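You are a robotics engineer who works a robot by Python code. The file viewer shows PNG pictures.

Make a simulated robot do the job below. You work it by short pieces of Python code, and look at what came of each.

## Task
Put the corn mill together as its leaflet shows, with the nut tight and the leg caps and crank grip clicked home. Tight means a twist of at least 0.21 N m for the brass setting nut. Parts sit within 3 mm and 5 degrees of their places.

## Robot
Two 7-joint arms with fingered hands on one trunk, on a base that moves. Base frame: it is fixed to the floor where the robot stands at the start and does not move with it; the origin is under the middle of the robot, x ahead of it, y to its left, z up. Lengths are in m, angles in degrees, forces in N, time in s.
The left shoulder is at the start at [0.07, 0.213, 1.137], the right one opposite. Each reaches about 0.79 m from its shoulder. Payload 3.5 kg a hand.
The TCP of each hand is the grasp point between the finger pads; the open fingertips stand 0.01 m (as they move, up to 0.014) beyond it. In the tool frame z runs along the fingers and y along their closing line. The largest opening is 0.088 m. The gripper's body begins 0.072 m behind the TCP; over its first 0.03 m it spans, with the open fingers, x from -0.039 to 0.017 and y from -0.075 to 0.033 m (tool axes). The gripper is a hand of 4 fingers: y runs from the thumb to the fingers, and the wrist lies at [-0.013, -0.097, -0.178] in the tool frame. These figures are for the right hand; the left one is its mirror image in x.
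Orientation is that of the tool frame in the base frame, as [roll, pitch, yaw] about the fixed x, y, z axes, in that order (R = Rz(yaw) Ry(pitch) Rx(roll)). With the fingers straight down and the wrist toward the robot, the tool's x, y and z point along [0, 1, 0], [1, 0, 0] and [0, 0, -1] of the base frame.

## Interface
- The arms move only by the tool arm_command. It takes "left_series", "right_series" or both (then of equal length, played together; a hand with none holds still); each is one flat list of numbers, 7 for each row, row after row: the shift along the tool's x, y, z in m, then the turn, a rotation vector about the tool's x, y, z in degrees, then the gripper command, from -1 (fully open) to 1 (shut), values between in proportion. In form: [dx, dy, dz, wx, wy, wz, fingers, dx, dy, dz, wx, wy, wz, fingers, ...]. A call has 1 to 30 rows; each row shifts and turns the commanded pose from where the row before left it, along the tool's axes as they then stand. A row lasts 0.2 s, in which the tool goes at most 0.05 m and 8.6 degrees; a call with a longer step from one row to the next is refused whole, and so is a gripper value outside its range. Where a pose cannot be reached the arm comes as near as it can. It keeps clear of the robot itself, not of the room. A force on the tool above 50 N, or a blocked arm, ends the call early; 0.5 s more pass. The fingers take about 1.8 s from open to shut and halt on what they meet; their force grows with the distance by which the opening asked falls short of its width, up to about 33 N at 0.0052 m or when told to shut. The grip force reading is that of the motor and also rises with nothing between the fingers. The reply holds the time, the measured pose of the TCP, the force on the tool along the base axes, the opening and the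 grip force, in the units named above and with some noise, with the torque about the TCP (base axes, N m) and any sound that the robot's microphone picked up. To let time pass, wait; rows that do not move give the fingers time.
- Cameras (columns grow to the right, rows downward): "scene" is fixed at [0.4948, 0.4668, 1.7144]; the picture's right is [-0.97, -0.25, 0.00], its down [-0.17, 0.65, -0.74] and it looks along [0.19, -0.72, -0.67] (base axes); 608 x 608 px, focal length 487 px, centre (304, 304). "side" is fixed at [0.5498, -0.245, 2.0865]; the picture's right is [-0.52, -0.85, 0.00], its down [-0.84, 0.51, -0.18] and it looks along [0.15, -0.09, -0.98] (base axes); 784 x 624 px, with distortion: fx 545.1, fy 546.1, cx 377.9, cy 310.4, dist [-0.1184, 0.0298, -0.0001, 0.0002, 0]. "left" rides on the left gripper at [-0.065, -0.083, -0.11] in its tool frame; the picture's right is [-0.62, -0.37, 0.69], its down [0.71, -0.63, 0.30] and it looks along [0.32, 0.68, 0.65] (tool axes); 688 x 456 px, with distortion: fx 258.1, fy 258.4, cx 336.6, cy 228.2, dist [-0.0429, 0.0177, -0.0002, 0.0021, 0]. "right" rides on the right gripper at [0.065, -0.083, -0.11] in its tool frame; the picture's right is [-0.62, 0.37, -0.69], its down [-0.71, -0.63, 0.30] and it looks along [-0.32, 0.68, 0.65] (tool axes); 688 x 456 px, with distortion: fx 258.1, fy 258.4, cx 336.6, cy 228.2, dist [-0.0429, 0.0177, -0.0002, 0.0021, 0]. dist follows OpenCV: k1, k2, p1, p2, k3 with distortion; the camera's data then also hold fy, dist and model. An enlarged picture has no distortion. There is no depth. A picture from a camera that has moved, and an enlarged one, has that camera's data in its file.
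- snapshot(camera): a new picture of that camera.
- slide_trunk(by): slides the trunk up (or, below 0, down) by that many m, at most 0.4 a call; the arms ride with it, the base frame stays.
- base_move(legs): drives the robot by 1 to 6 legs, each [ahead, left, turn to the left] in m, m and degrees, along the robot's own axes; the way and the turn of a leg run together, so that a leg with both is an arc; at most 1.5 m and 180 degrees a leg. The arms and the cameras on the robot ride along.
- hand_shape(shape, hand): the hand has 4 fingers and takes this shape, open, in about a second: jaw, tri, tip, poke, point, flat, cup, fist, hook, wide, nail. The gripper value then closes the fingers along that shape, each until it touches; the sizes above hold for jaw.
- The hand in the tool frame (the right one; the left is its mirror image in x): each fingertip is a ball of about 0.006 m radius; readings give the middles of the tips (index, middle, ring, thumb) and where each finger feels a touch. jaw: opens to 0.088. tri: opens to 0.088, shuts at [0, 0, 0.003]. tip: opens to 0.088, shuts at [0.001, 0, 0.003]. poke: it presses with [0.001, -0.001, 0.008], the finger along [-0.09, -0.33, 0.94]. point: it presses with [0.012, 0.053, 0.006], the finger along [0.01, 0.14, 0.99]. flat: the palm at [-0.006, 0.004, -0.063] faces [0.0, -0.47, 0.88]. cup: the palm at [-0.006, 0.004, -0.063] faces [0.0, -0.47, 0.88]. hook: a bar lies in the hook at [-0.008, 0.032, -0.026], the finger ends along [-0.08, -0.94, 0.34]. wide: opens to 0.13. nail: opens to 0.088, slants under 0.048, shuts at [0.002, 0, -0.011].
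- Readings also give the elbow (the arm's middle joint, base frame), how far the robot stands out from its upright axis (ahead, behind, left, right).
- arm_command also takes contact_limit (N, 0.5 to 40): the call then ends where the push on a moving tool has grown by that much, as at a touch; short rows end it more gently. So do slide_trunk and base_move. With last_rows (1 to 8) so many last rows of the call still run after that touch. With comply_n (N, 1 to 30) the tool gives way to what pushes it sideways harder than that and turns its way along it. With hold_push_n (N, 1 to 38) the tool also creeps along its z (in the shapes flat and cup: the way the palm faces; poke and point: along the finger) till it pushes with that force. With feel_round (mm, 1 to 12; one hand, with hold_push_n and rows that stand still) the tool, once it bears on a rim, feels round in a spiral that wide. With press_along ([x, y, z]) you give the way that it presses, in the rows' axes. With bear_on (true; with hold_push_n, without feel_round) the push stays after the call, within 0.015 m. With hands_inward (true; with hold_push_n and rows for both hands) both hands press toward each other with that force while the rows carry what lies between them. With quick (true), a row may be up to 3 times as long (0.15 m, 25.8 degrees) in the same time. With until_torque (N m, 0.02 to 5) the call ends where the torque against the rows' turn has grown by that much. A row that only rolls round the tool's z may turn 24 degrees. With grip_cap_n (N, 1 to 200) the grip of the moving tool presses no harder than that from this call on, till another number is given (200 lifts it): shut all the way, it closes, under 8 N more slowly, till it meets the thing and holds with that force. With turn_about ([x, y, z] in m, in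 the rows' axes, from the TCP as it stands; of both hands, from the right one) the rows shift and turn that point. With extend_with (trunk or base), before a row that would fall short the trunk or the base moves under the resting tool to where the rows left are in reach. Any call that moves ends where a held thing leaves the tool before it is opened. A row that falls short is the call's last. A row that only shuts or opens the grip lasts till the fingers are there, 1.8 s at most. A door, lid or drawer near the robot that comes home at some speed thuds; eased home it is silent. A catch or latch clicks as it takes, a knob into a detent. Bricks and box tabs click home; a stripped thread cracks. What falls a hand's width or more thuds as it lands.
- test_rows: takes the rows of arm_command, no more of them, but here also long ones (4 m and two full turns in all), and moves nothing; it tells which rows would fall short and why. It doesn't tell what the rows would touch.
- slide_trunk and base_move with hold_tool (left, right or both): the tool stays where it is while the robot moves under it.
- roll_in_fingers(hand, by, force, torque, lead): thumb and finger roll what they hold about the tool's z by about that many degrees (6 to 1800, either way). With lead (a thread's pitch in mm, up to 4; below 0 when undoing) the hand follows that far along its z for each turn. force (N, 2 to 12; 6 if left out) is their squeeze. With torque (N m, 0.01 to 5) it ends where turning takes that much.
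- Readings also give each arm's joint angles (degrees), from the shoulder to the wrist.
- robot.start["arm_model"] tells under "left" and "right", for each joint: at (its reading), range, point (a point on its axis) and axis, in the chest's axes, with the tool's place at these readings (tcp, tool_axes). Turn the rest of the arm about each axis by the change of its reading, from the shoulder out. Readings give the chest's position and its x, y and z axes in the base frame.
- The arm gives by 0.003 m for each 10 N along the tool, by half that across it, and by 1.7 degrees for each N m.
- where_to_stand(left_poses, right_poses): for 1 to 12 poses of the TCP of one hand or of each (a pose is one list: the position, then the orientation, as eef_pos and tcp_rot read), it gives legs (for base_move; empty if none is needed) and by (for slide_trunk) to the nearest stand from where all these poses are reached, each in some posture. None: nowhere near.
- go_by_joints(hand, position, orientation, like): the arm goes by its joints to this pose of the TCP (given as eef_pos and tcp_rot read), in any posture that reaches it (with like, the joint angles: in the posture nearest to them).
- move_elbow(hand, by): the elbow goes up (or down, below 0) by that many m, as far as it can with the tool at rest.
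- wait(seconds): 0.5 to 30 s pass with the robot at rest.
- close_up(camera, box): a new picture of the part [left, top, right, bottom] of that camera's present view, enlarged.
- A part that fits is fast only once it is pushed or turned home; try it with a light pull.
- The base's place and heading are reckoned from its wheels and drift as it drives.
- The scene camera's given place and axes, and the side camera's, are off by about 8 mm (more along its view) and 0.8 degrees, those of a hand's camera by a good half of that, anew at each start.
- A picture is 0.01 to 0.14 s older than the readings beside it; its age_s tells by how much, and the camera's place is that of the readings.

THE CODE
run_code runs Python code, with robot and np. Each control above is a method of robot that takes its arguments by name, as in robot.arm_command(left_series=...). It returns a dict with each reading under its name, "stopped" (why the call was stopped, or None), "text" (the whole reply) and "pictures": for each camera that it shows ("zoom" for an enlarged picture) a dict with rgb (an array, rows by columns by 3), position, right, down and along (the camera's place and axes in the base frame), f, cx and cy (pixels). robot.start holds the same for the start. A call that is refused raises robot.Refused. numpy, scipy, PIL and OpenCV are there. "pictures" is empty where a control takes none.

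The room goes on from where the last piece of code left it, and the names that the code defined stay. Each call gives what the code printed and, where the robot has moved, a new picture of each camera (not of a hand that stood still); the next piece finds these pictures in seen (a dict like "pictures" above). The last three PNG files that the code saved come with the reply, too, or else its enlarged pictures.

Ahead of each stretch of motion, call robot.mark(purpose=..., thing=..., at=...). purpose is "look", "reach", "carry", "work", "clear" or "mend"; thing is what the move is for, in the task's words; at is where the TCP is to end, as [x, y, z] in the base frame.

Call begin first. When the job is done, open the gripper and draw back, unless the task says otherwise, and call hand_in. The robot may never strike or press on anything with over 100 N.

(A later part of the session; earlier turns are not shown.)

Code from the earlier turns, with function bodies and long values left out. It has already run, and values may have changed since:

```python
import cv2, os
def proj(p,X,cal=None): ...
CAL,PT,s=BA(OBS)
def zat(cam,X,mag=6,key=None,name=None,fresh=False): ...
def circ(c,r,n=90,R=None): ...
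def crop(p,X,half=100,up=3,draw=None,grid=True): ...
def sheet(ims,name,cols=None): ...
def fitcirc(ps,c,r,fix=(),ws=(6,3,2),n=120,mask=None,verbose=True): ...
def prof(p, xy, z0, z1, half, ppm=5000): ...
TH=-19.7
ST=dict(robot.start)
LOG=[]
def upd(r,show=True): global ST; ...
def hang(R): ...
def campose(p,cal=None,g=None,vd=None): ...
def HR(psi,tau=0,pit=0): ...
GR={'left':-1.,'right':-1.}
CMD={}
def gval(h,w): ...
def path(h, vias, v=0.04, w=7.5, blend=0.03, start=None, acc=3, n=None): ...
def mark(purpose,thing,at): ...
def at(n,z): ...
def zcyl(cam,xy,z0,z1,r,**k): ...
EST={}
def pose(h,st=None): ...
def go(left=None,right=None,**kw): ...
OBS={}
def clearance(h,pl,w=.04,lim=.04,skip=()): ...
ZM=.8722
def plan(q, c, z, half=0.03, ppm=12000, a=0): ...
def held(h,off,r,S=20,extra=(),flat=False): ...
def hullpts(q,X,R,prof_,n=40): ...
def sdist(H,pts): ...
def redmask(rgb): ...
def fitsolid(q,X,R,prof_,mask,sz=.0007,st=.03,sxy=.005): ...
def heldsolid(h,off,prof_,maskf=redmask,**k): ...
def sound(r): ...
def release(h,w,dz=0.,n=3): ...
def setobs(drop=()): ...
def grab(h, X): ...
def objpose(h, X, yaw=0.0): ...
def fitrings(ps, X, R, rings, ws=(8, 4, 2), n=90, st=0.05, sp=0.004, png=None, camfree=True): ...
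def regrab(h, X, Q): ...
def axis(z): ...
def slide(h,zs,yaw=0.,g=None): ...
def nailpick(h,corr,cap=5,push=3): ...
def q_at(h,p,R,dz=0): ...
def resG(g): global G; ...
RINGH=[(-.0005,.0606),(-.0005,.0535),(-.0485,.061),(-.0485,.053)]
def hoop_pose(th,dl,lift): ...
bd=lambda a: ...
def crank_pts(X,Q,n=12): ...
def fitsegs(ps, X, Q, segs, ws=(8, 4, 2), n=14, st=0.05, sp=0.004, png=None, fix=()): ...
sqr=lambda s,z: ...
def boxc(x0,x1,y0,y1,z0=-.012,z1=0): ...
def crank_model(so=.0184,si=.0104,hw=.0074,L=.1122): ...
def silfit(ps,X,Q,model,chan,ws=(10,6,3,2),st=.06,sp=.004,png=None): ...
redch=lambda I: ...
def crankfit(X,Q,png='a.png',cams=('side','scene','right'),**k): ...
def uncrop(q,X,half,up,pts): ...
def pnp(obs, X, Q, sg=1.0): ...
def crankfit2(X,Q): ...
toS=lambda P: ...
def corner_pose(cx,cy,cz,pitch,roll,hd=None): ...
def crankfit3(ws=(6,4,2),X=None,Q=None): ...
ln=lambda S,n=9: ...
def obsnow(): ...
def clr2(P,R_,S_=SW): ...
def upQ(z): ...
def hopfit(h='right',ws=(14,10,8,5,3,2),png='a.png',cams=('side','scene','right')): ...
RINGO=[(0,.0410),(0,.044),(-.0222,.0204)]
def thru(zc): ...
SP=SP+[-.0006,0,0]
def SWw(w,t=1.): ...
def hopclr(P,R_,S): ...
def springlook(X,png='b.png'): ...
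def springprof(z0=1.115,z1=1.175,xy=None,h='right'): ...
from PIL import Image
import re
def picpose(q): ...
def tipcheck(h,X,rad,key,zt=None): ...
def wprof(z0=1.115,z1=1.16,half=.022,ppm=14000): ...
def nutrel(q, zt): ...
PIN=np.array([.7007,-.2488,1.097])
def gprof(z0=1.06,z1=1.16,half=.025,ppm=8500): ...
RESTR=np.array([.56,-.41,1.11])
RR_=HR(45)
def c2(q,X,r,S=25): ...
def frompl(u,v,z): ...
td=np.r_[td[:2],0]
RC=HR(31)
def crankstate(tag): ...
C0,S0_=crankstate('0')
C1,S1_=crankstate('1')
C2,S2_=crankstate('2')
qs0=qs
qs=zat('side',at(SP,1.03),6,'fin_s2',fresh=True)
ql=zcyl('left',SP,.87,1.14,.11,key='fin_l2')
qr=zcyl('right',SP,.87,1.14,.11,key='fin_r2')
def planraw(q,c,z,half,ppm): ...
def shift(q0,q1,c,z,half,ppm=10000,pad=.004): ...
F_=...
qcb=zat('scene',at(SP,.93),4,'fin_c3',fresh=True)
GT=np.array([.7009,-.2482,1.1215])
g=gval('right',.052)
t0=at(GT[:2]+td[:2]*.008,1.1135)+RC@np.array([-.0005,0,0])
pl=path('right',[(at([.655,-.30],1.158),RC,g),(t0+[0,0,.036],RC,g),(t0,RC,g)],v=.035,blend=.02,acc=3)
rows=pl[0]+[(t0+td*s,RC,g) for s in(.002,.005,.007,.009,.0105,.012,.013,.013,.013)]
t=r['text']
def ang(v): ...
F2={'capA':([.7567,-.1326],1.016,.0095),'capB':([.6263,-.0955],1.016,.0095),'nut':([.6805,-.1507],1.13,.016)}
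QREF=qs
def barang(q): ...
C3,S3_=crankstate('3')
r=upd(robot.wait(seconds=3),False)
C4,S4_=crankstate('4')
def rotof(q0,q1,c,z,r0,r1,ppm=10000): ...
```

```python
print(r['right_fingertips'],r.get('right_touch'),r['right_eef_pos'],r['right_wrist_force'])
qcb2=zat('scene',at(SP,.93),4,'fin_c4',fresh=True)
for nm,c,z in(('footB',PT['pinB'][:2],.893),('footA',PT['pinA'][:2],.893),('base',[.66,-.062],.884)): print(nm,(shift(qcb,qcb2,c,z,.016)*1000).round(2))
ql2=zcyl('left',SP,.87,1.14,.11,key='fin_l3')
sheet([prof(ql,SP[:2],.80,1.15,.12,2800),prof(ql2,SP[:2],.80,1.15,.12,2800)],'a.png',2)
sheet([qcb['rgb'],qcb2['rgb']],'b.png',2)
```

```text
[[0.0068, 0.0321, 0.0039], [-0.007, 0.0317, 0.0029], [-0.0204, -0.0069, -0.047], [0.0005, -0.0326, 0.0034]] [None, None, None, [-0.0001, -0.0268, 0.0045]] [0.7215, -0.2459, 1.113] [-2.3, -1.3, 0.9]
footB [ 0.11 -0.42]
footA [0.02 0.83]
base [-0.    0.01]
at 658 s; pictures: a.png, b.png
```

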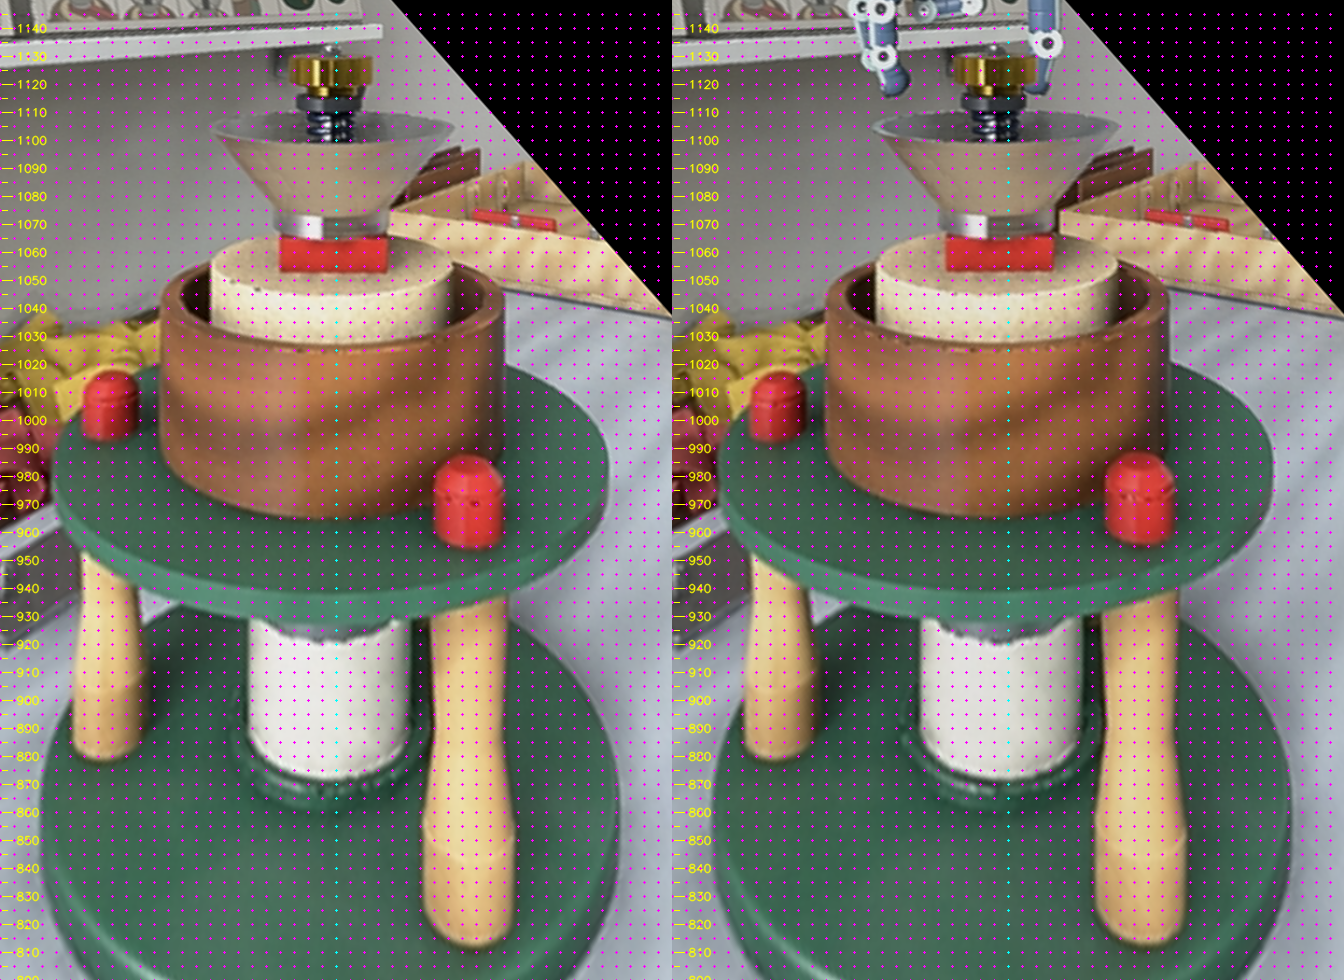

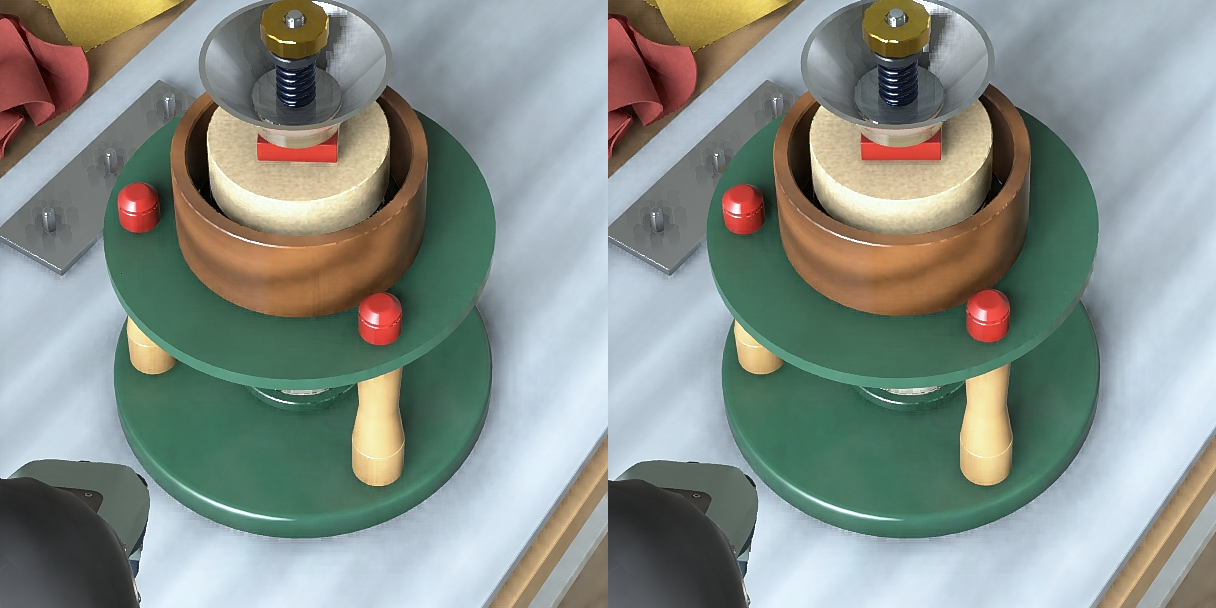

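```python
p,R=pose('right'); mark('clear','crank grip',p-td*.011)
rows=[(p-td*s,R,GR['right']) for s in(.0015,.0035,.006,.009,.011)]
r=go(right=(rows,(p,R)))
C5,S5_=crankstate('5'); barang(S5_); print('nut turn',rotof(QREF,S5_,[.6808,-.1509],1.129,.007,.0165))
sheet([prof(C5,PIN[:2],1.06,1.14,.04,9000),plan(S5_,SP[:2],1.016,.11,3270,-TH)],'a.png',2)
```

```text
t 659.7 stopped: None {"right joints allow a turn about the tool's z of": [70.0, -140.0], 'heard': 'snap'}
  right [ 0.711  -0.2478  1.115 ] psi,tau,pit [31.   0.1  0.1] F [-0.7, 1.0, -0.2] T [-0.03, -0.01, -0.02] w 0.0521 gf 0.1 q [140, 14, 51, 106, 34, -7, -25]
   sensed-cmd mm [-0.1 -1.1  0.4] deg [ 0.18  0.12 -0.05] est [ 0.7108 -0.2471  1.1136]
{'capA': array([-0.12,  0.04]), 'capB': array([ 0.09, -0.03]), 'nut': array([1.1 , 0.14])} deck 0.01 crank 1.53 rel 1.52 [7.47 9.74]
nut turn (np.float32(0.62), 0.972)
at 660 s; pictures: scene, right, side, a.png
```

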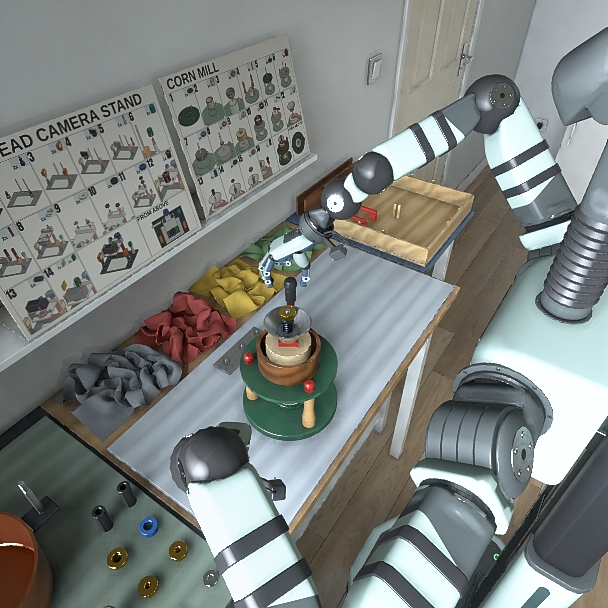

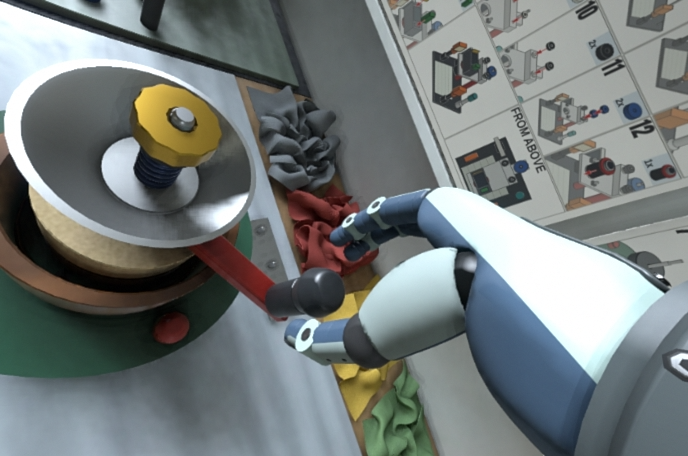

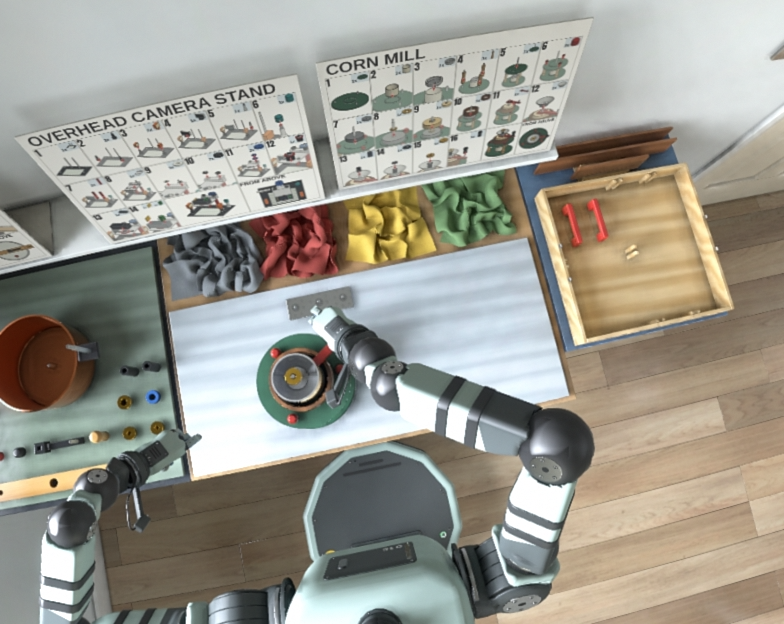

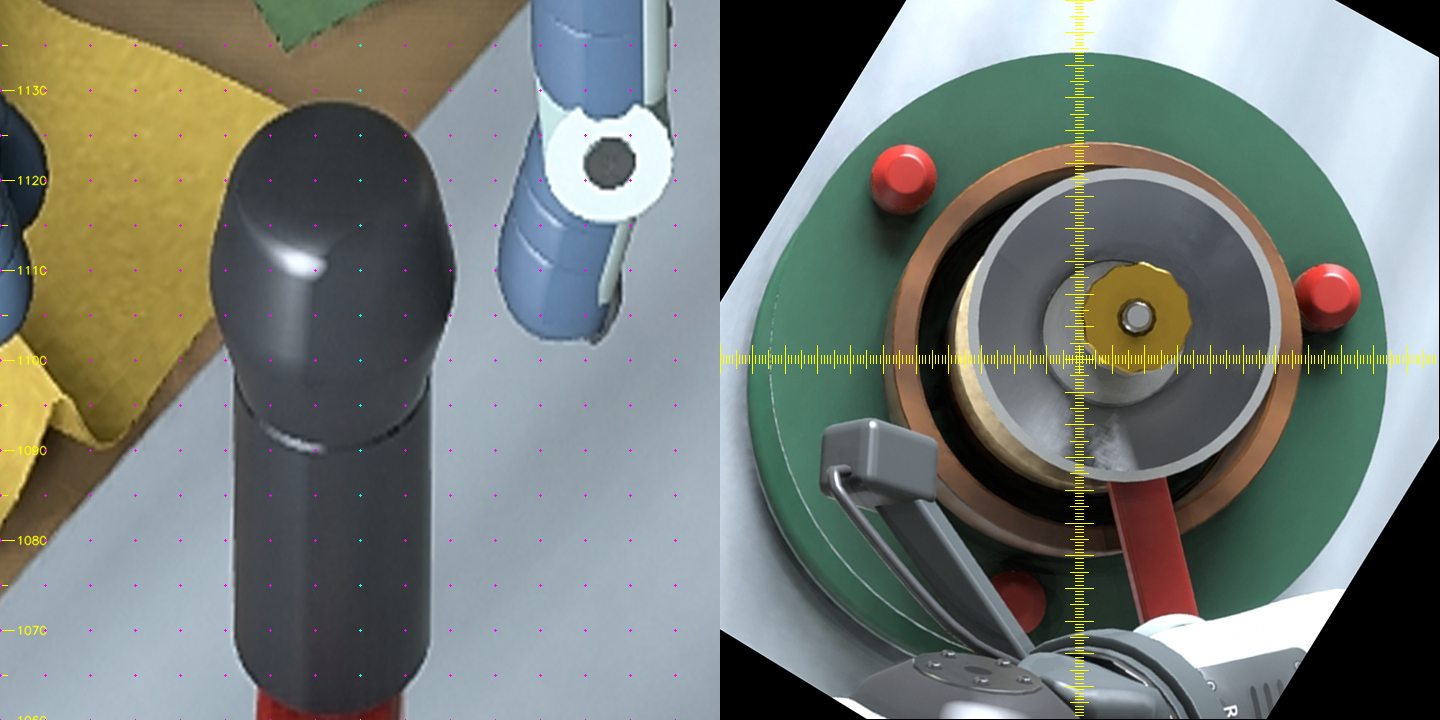

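```python
for i,t in enumerate(LOG):
    m=re.search(r'heard: (.*)',t)
    if m:
        g_=lambda k:(re.search(k+r': (.*)',t) or [0,''])[1]
        print(i,g_('t'),m[1],'L',g_('left_eef_pos'),g_('left_wrist_force'),'R',g_('right_eef_pos'),g_('right_wrist_force'))
print(len(LOG))
qcb3=zat('scene',at(SP,.93),4,'fin_c5',fresh=True); qc3=zat('scene',at(SP,1.02),3.3,'fin_c6',fresh=True)
for nm,c,z,h_ in(('footB',PT['pinB'][:2],.893,.016),('footA',PT['pinA'][:2],.893,.016),('capA',[.7567,-.1326],1.01,.012),('capB',[.6263,-.0955],1.01,.012)): print(nm,(shift(qcb,qcb3,c,z,h_)*1000).round(2))
ims=[]
for c in([.7567,-.1326],[.6263,-.0955]):
    a=zat('scene',at(c,1.005),6,'capchk',fresh=True); b=zat('left',at(c,1.005),6,'capchk2',fresh=True)
    ims+=[prof(a,c,.98,1.03,.02,9000),prof(b,c,.98,1.03,.02,9000)]
c=[.6591,-.2268]; b=zat('right',at(c,1.005),6,'capchk3',fresh=True); ims+=[prof(b,c,.98,1.03,.02,9000)]
sheet(ims,'a.png',5)
```

```text
104 259.9 snap, snap L [0.7564, -0.132, 1.0098] [-0.2, 0.5, 2.6] R [0.6591, -0.2271, 1.0104] [-0.3, 1.6, 3.7]
110 277.7 snap L [0.7103, 0.0843, 0.889] [1.2, -0.1, 0.9] R [0.626, -0.096, 1.0079] [0.1, 0.9, 0.5]
225 633.6 snap L [0.6811, 0.1134, 1.0415] [-0.5, 0.0, -0.7] R [0.7027, -0.247, 1.0956] [0.0, 1.7, 7.7]
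235 658.3 pop L [0.6819, 0.1107, 1.0412] [0.8, -0.3, 0.1] R [0.7215, -0.2459, 1.113] [-2.3, -1.3, 0.9]
236 659.7 snap L [0.6821, 0.1108, 1.0411] [-0.1, 0.5, 0.4] R [0.711, -0.2478, 1.115] [-0.7, 1.0, -0.2]
237
footB [ 0.09 -0.16]
footA [-0.08  0.61]
capA [-0.13  0.03]
capB [ 0.07 -0.02]
at 660 s; pictures: a.png
```

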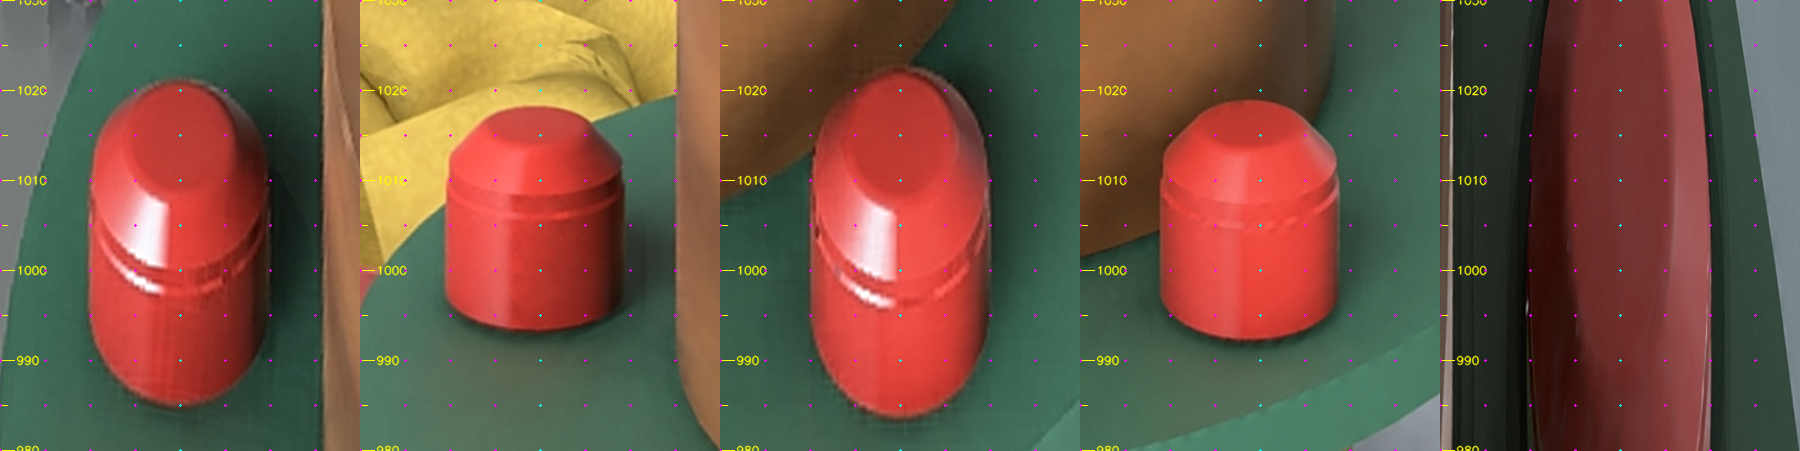

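```python
print(RINGH,RINGO)
qsN=zat('side',at(SP,.97),5,'fin_s7',fresh=True); qcN=zat('scene',at(SP,1.0),3.3,'fin_c7',fresh=True)
def arcmask(lo_hi):
    def m(p,P,v):
        a=np.degrees(np.arctan2(P[:,1]-v[1],P[:,0]-v[0]))%360; ok=np.zeros(len(P),bool)
        for lo,hi in lo_hi[p['cam']]: ok|=((a-lo)%360<(hi-lo)%360)
        return ok
    return m
print('base bottom'); vb=fitcirc([qsN,qcN],[.681,-.1525,ZM+.001],.099,fix=(2,),mask=arcmask({'side':[(165,215)],'scene':[(25,180)]}))
print('base bottom, z free'); vb2=fitcirc([qsN,qcN],vb[:3],vb[3],mask=arcmask({'side':[(165,215)],'scene':[(25,180)]}))
print('deck top'); vd=fitcirc([qsN,qcN],[.6815,-.1511,.9959],.096,mask=arcmask({'side':[(320,125)],'scene':[(195,240),(330,5)]}))
print('hopper'); vh=fitcirc([qsN,qcN],[.682,-.1503,1.1051],.0438)
sheet([crop(qsN,at(SP,.95),330,1.2,[circ(vb[:3],vb[3],120),(circ(vd[:3],vd[3],120),(0,255,255)),(circ(vh[:3],vh[3],60),(255,255,0))],grid=False),crop(qcN,at(SP,1.0),330,1.2,[circ(vb[:3],vb[3],120),(circ(vd[:3],vd[3],120),(0,255,255)),(circ(vh[:3],vh[3],60),(255,255,0))],grid=False)],'a.png',2)
sheet([prof(c_,PIN[:2],1.05,1.135,.02,8000) for c_ in(C0,C2,C3,C4,C5)],'b.png',5)
```

```text
[(-0.0005, 0.0606), (-0.0005, 0.0535), (-0.0485, 0.061), (-0.0485, 0.053)] [(0, 0.041), (0, 0.044), (-0.0222, 0.0204)]
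base bottom
  fit [ 0.6808 -0.1506  0.8732  0.0998] n 65 med 0.21
base bottom, z free
  fit [ 0.6811 -0.1516  0.8721  0.1001] n 67 med 0.2
deck top
  fit [ 0.6818 -0.1507  0.9961  0.096 ] n 81 med 0.17
hopper
  fit [ 0.6818 -0.1502  1.1046  0.0441] n 230 med 0.24
at 660 s; pictures: a.png, b.png
```

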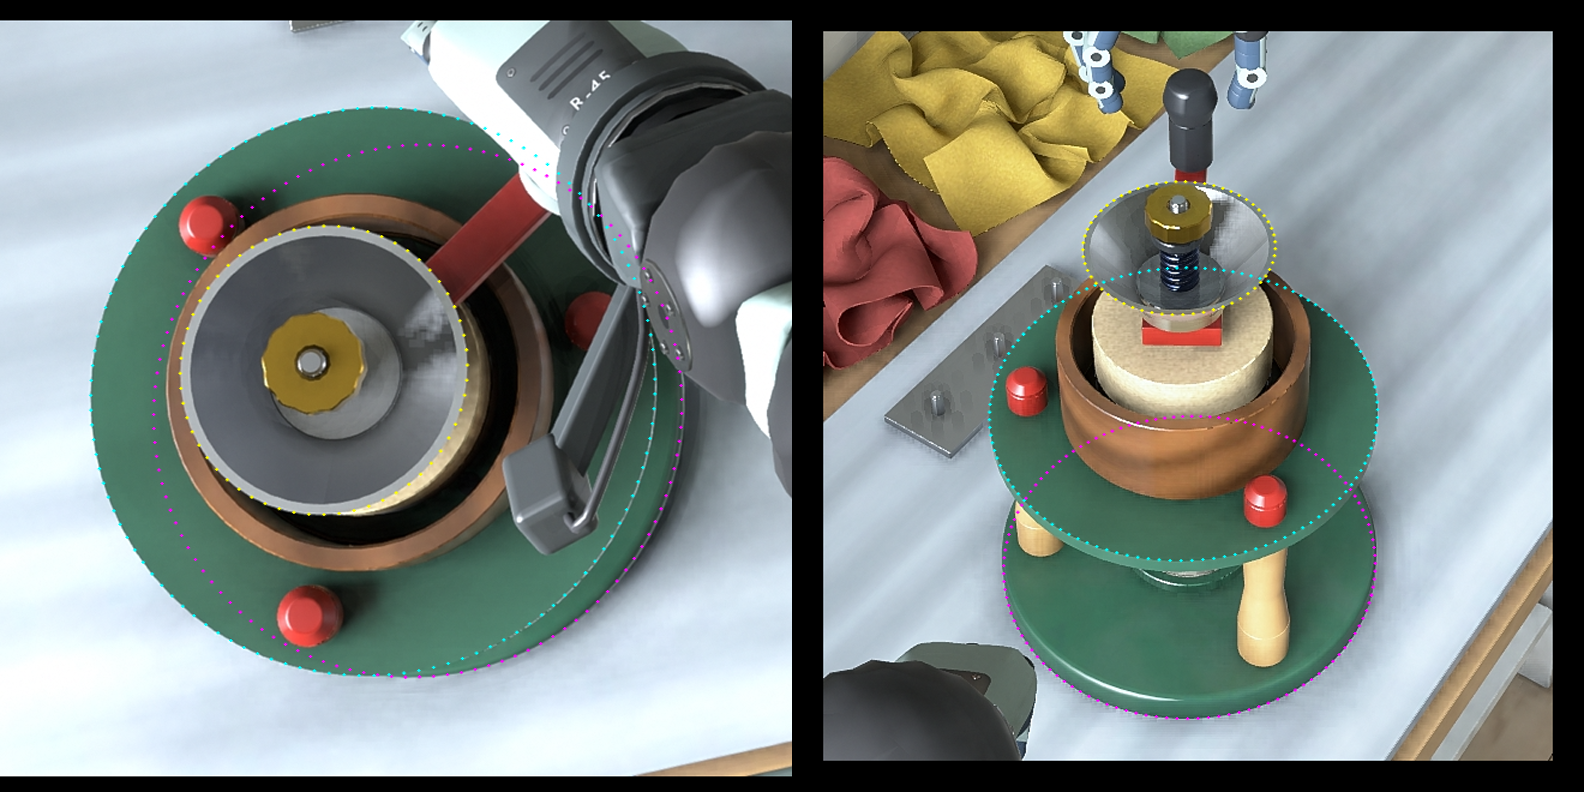

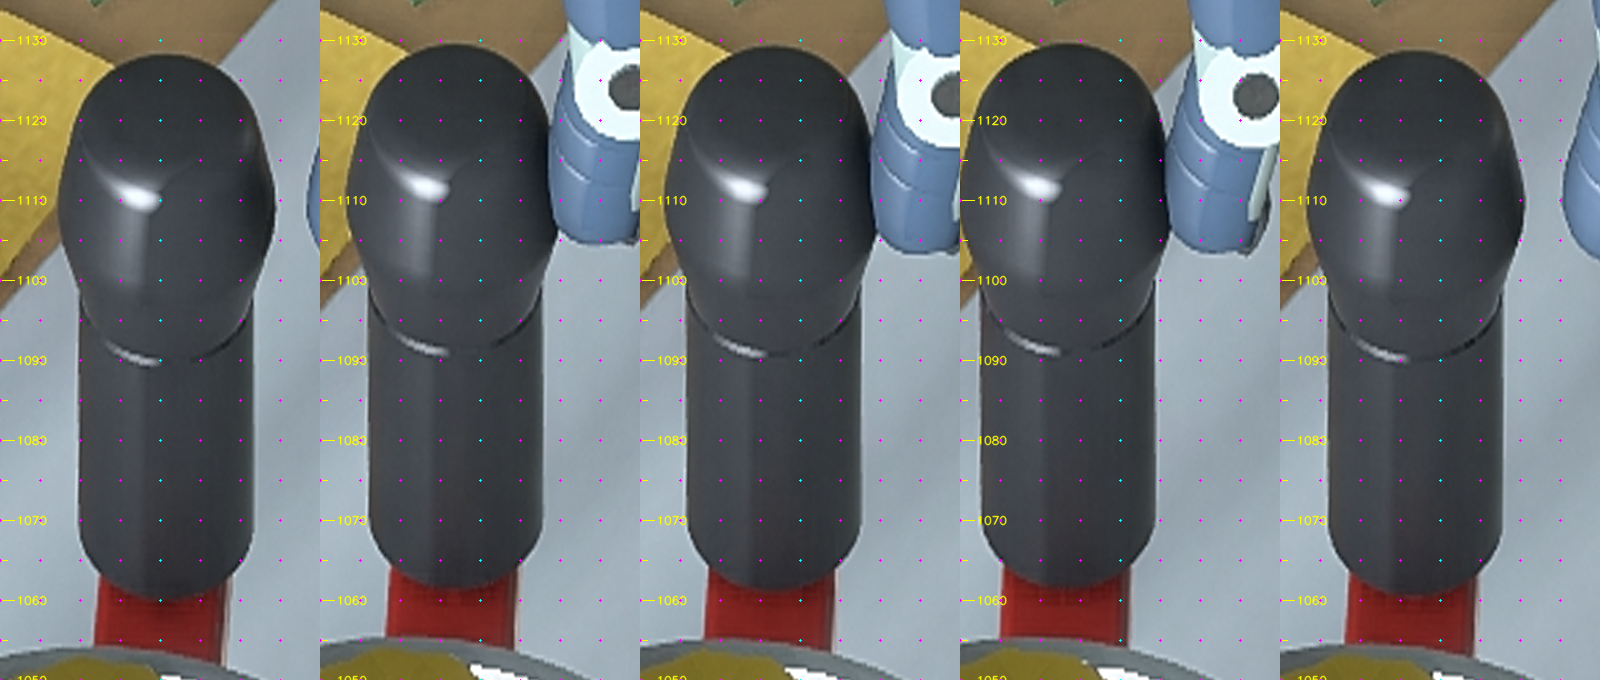

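```python
def rawprof(p,xy,z0,z1,half,ppm):
    o,_=campose(p); d=np.r_[np.array(xy[:2])-o[:2],0]; d/=np.linalg.norm(d); s=np.array([d[1],-d[0],0])
    us=np.arange(-half,half,1/ppm); zs=np.arange(z1,z0,-1/ppm); U,ZZ=np.meshgrid(us,zs); P=np.r_[xy[:2],0]+U[...,None]*s+ZZ[...,None]*np.array([0,0,1.])
    m=proj(p,P.reshape(-1,3)).reshape(*U.shape,2).astype(np.float32); return cv2.remap(np.ascontiguousarray(p['rgb']),m[...,0],m[...,1],cv2.INTER_CUBIC).astype(float),us,zs
def edgex(im,us,zs,z,lo,hi,ch=None):
    row=im[np.abs(zs-z)<.001].mean(0); v=row.mean(1) if ch is None else row[:,0]-row[:,1]; gr=np.abs(np.gradient(v)); m=(us>lo)&(us<hi); w=np.where(m,np.maximum(gr-.5*gr[m].max(),0),0); return (w@us)/w.sum()*1000
for nm,c_ in(('C0',C0),('C1',C1),('C2',C2),('C3',C3),('C4',C4),('C5',C5)):
    im,us,zs=rawprof(c_,PIN,1.05,1.135,.03,20000)
    l1,r1=edgex(im,us,zs,1.073,-.022,-.005),edgex(im,us,zs,1.073,.001,.016); l2,r2=edgex(im,us,zs,1.092,-.022,-.005),edgex(im,us,zs,1.092,.001,.016)
    lb=edgex(im,us,zs,1.059,-.02,-.004,1); lk=edgex(im,us,zs,1.110,-.025,-.008)
    print(nm,'shaft low %.2f high %.2f  tilt %.2f  low-bar %.2f knobL-lowL %.2f'%((l1+r1)/2,(l2+r2)/2,np.degrees(((l2+r2)-(l1+r1))/2/19),(l1+r1)/2-lb,lk-l1))
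ims=[plan(q_,[.6591,-.2268],1.016,.02,9000,-TH) for q_ in(qs0,S1_,QREF,S3_,S4_,S5_)]+[plan(q_,[.6263,-.0955],1.016,.02,9000,-TH) for q_ in(qs0,S1_,QREF,S3_,S4_,S5_)]
sheet([cv2.resize(i,(300,300)) for i in ims],'a.png',6)
```

```text
C0 shaft low 0.71 high 0.68  tilt -0.09  low-bar 8.65 knobL-lowL -2.55
C1 shaft low 0.36 high 0.34  tilt -0.05  low-bar 8.65 knobL-lowL -2.80
C2 shaft low -3.10 high -3.14  tilt -0.12  low-bar 8.50 knobL-lowL -2.80
C3 shaft low -3.31 high -3.31  tilt -0.01  low-bar 8.58 knobL-lowL -2.76
C4 shaft low -6.49 high -6.61  tilt -0.36  low-bar 8.49 knobL-lowL -2.92
C5 shaft low -3.11 high -3.14  tilt -0.08  low-bar 8.51 knobL-lowL -2.73
at 660 s; pictures: a.png
```

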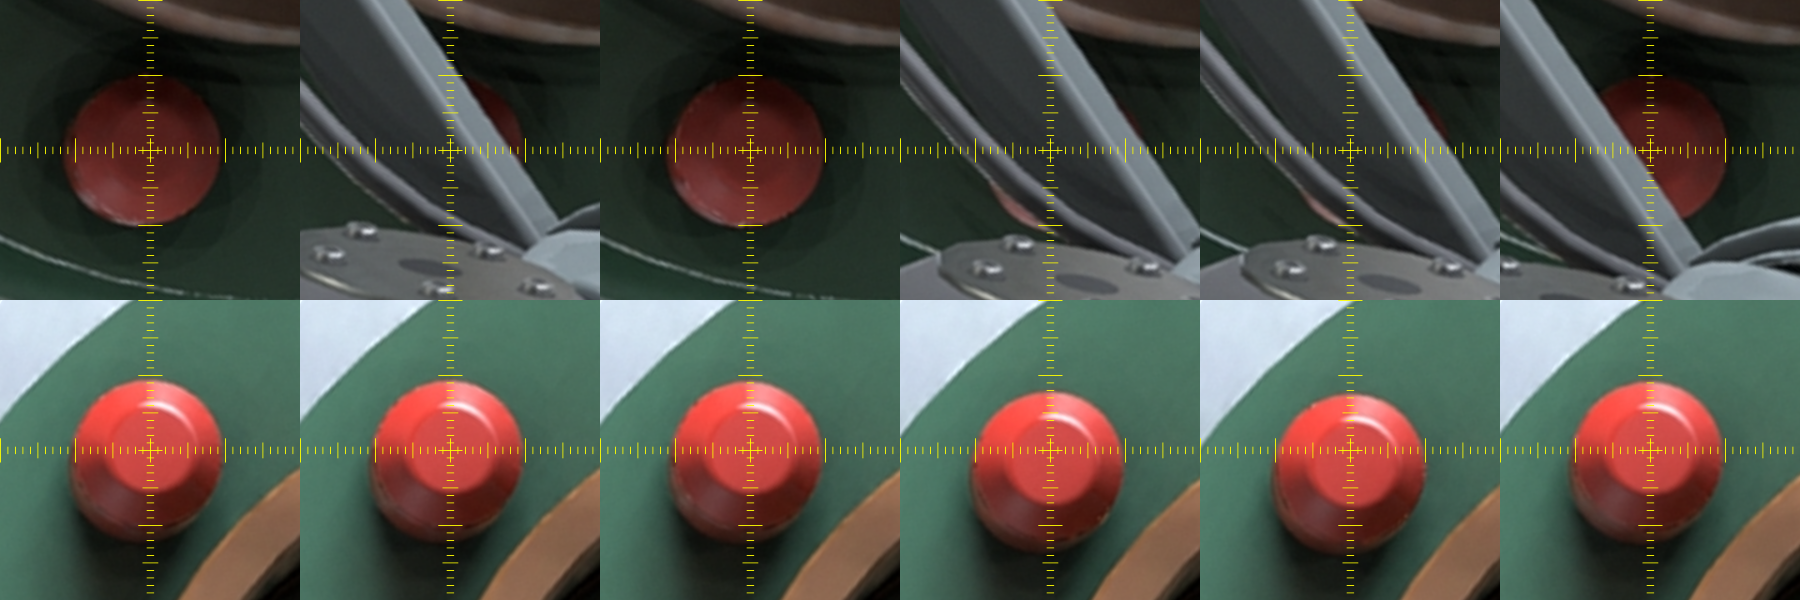

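```python
p,R=pose('right'); mark('clear','crank grip',RESTR)
pl=path('right',[(p-td*.003+[0,0,.042],R,None),(RESTR,RR_,-1.)],v=.035,blend=.014,acc=3)
print([np.round(a[0],3).tolist() for a in pl[0]])
r=go(right=pl); t=r['text']; print(t[t.find('chest axes'):])
qs=zat('side',at(SP,1.03),6,'fin_s8',fresh=True); qc=zat('scene',at(SP,1.02),3.3,'fin_c8',fresh=True)
Dn={k:shift(qs0,qs,*v,pad=.006) for k,v in F_.items()}; print({k:(v*1000).round(2) for k,v in Dn.items()})
gnow=np.array(F_['grip'][0])+Dn['grip']; sp=np.array(F_['nut'][0])+Dn['nut']; caps=np.array([np.array(F_[k][0])+Dn[k] for k in('capA','capB','capC')]); cD=caps.mean(0); phD=np.mean([(np.degrees(np.arctan2(*(a-cD)[::-1]))%120) for a in caps])
print('caps',cD,phD,'spindle',sp,'grip',gnow,'heading',ang(gnow-sp),np.linalg.norm(gnow-sp)); print('grip err vs base',((gnow-(np.array([.681,-.1513])+.0995*bd(phD-90)[:2]))*1000).round(1))
Image.fromarray(plan(qs,SP[:2],1.069,.13,4000,-TH)).save('a.png'); Image.fromarray(qc['rgb']).save('b.png')
c=[.6591,-.2268]; b=zat('right',at(c,1.005),6,'capchk3',fresh=True); b2=zat('right',at(gnow,1.09),5,'gripchk',fresh=True)
sheet([prof(b,c,.975,1.035,.03,9000),prof(qr,c,.975,1.035,.03,9000),prof(b2,gnow,1.045,1.135,.045,6000)],'c.png',3)
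```

```text
[[0.71, -0.247, 1.124], [0.708, -0.248, 1.146], [0.689, -0.269, 1.15], [0.667, -0.292, 1.143], [0.646, -0.316, 1.136], [0.624, -0.339, 1.13], [0.603, -0.363, 1.123], [0.581, -0.386, 1.117], [0.567, -0.402, 1.112], [0.56, -0.41, 1.11]]
t 662.3 stopped: None {"right joints allow a turn about the tool's z of": [230.0, -160.0]}
  right [ 0.5606 -0.4121  1.1089] psi,tau,pit [44.9  0.1 -0.3] F [0.4, -0.8, 0.2] T [0.0, 0.0, 0.02] w 0.0818 gf 0.0 q [158, 60, 35, 127, 42, -16, -66]
   sensed-cmd mm [ 1.2 -1.8 -0.9] deg [ 0.23 -0.18 -0.21] est [ 0.5606 -0.411   1.1095]
chest axes: [[0.9392, -0.3435, -0.0019], [0.3435, 0.9392, -0.0007], [0.002, 0.0, 1.0]]
{'capA': array([-0.23,  0.07]), 'capB': array([ 0.01, -0.23]), 'capC': array([ 0.88, -0.1 ]), 'nut': array([1.36, 0.02]), 'grip': array([3.65, 0.61])}
caps [ 0.6808 -0.1517] 14.22173451919563 spindle [ 0.6819 -0.1507] grip [ 0.7035 -0.2476] heading -77.38666373116398 0.09930413701624001
grip err vs base [-1.9  0.2]
at 666 s; pictures: scene, right, side, a.png, b.png, c.png
```

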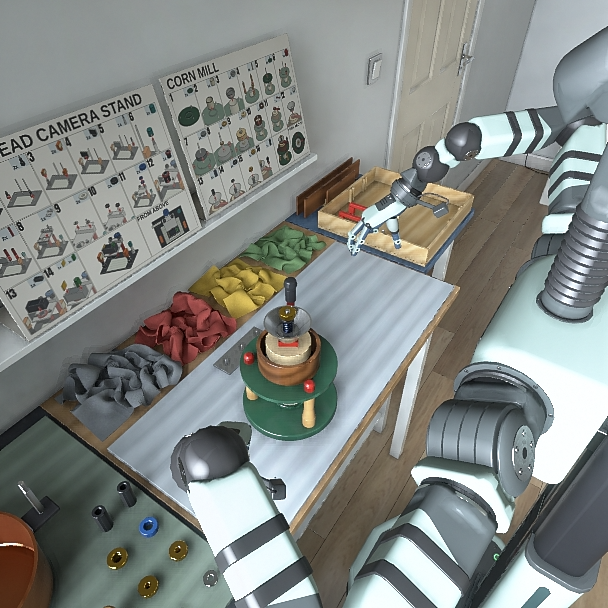

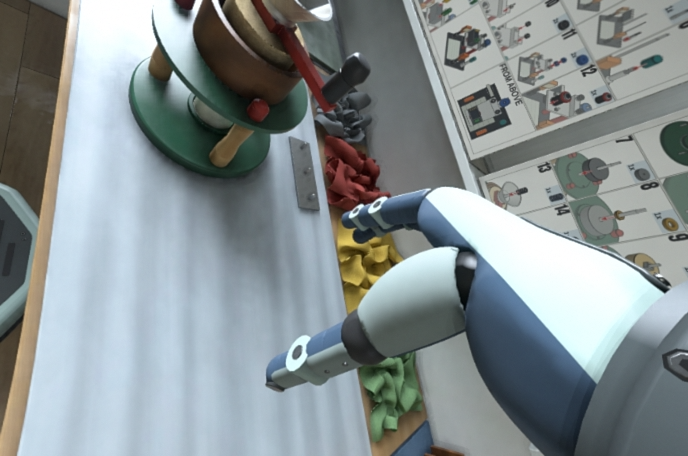

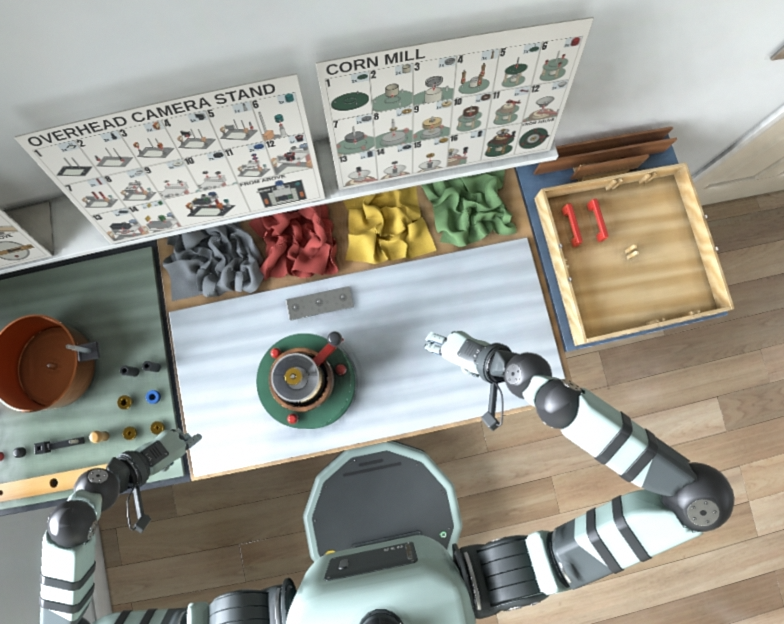

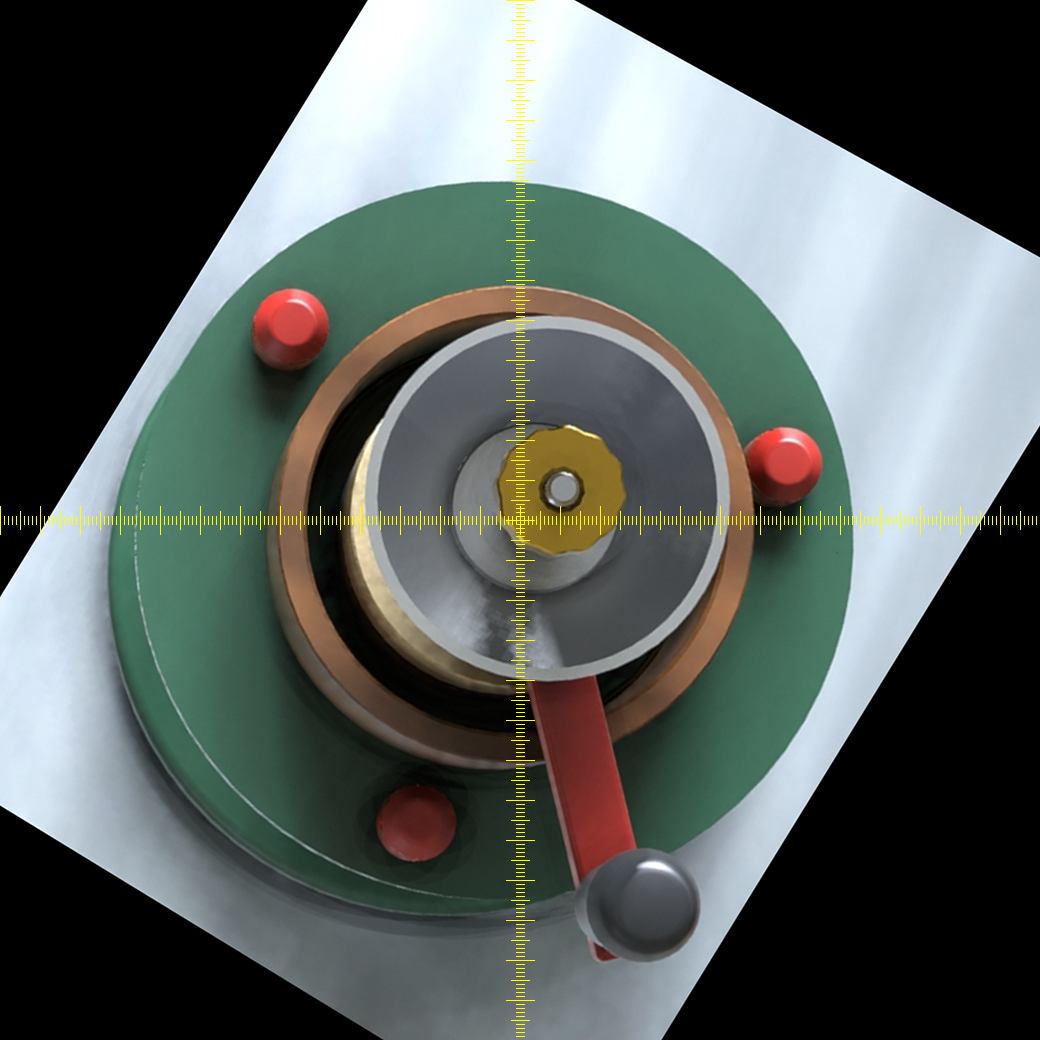

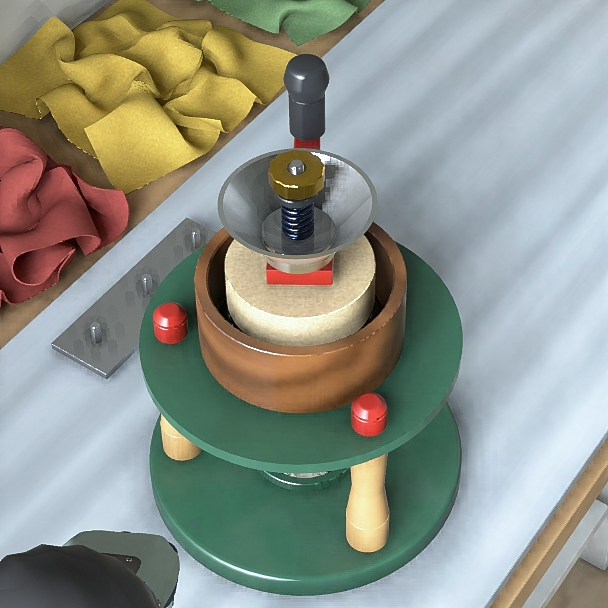

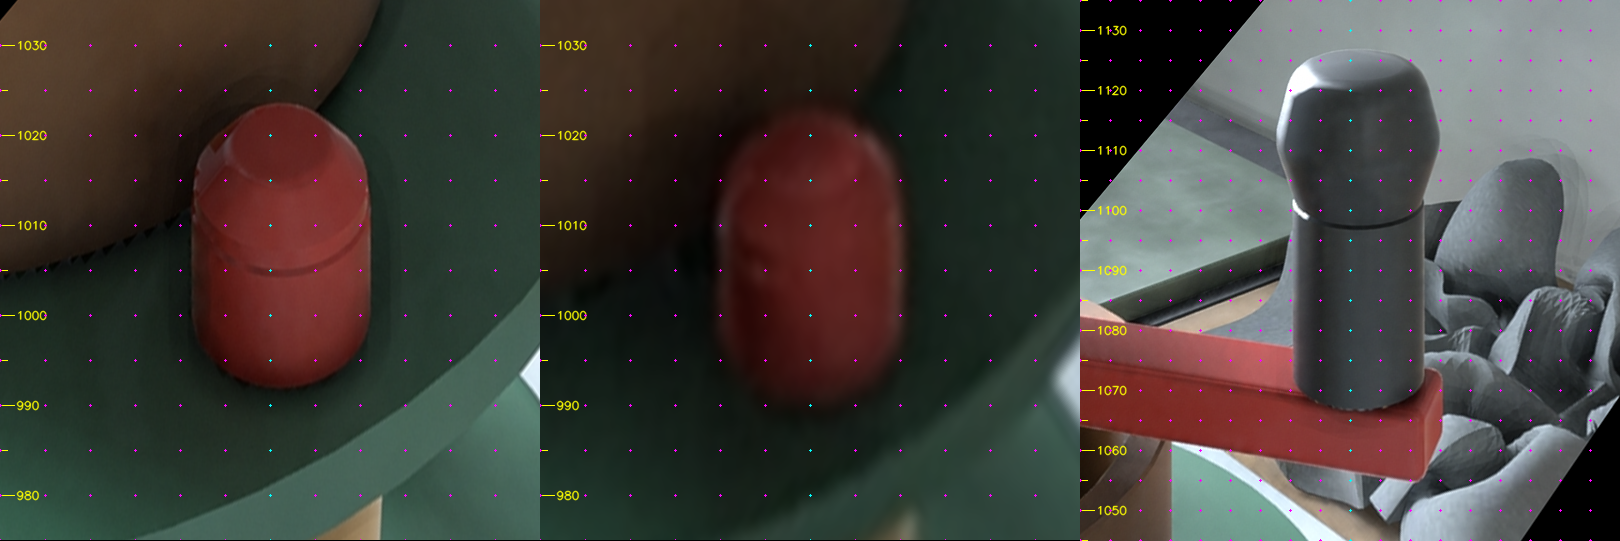

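```python
r=upd(robot.wait(seconds=1),False); print(r.get('heard'),r['left_width'],r['right_width'],r['left_eef_pos'],r['right_eef_pos'])
qs9=zat('side',at(SP,1.03),6,'fin_s9',fresh=True); print({k:(shift(qs,qs9,*v)*1000).round(2) for k,v in F_.items()})
a=zat('left',at(SP,1.11),6,'nutchk',fresh=True); b=zat('left',at(SP,.92),3.5,'cupchk',fresh=True)
sheet([prof(a,sp,1.06,1.14,.05,7000),prof(b,sp,.83,.99,.1,3500)],'a.png',2)
```

```text
None 0.0613 0.0818 [0.682, 0.1102, 1.0412] [0.5607, -0.4124, 1.1088]
{'capA': array([0., 0.]), 'capB': array([-0.,  0.]), 'capC': array([-0., -0.]), 'nut': array([ 0., -0.]), 'grip': array([-0., -0.])}
at 672 s; pictures: scene, side, a.png
```

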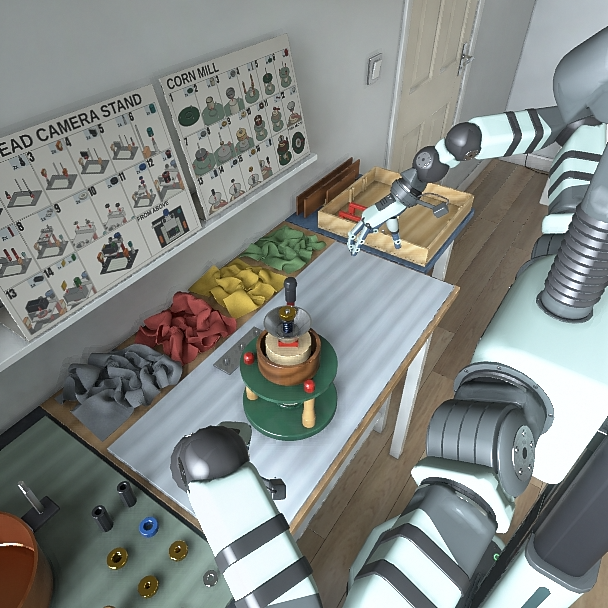

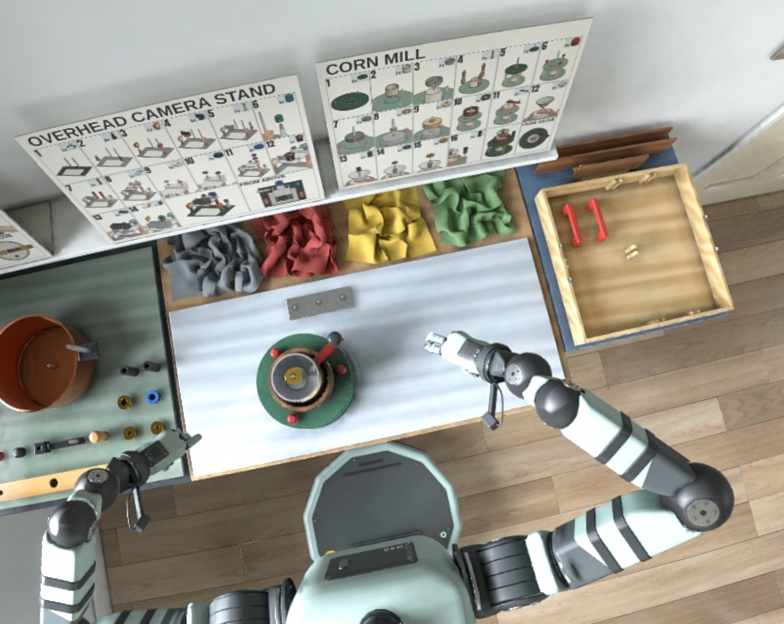

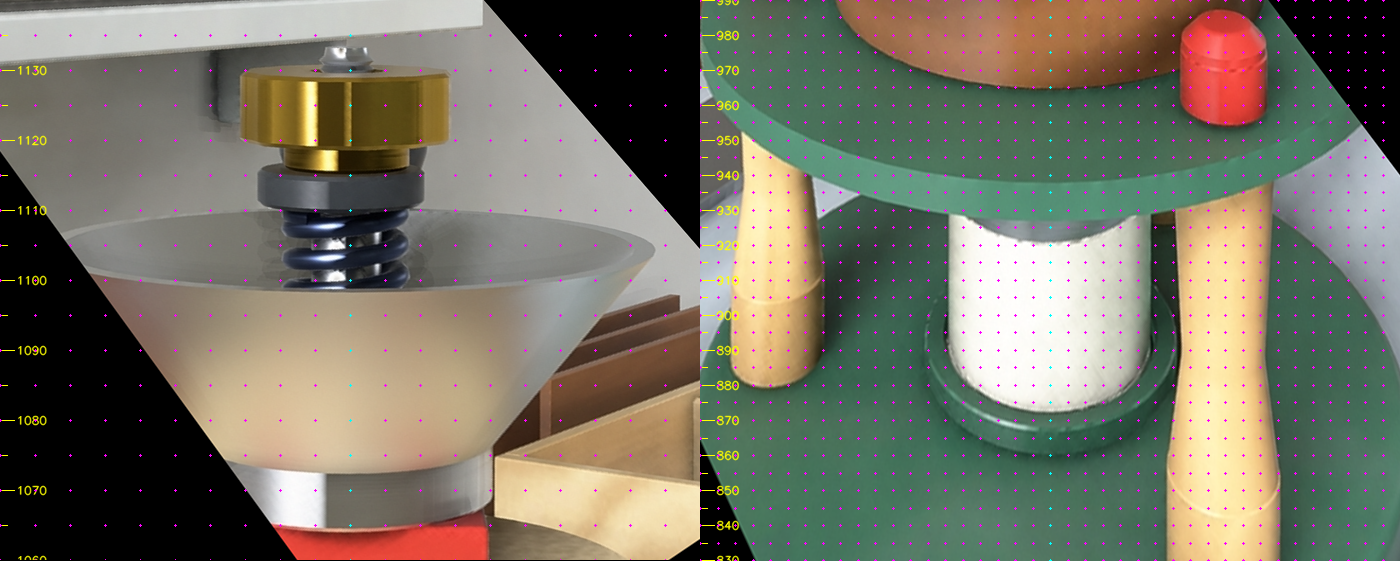

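Request:
hand_in()

```text
Handed in.
```

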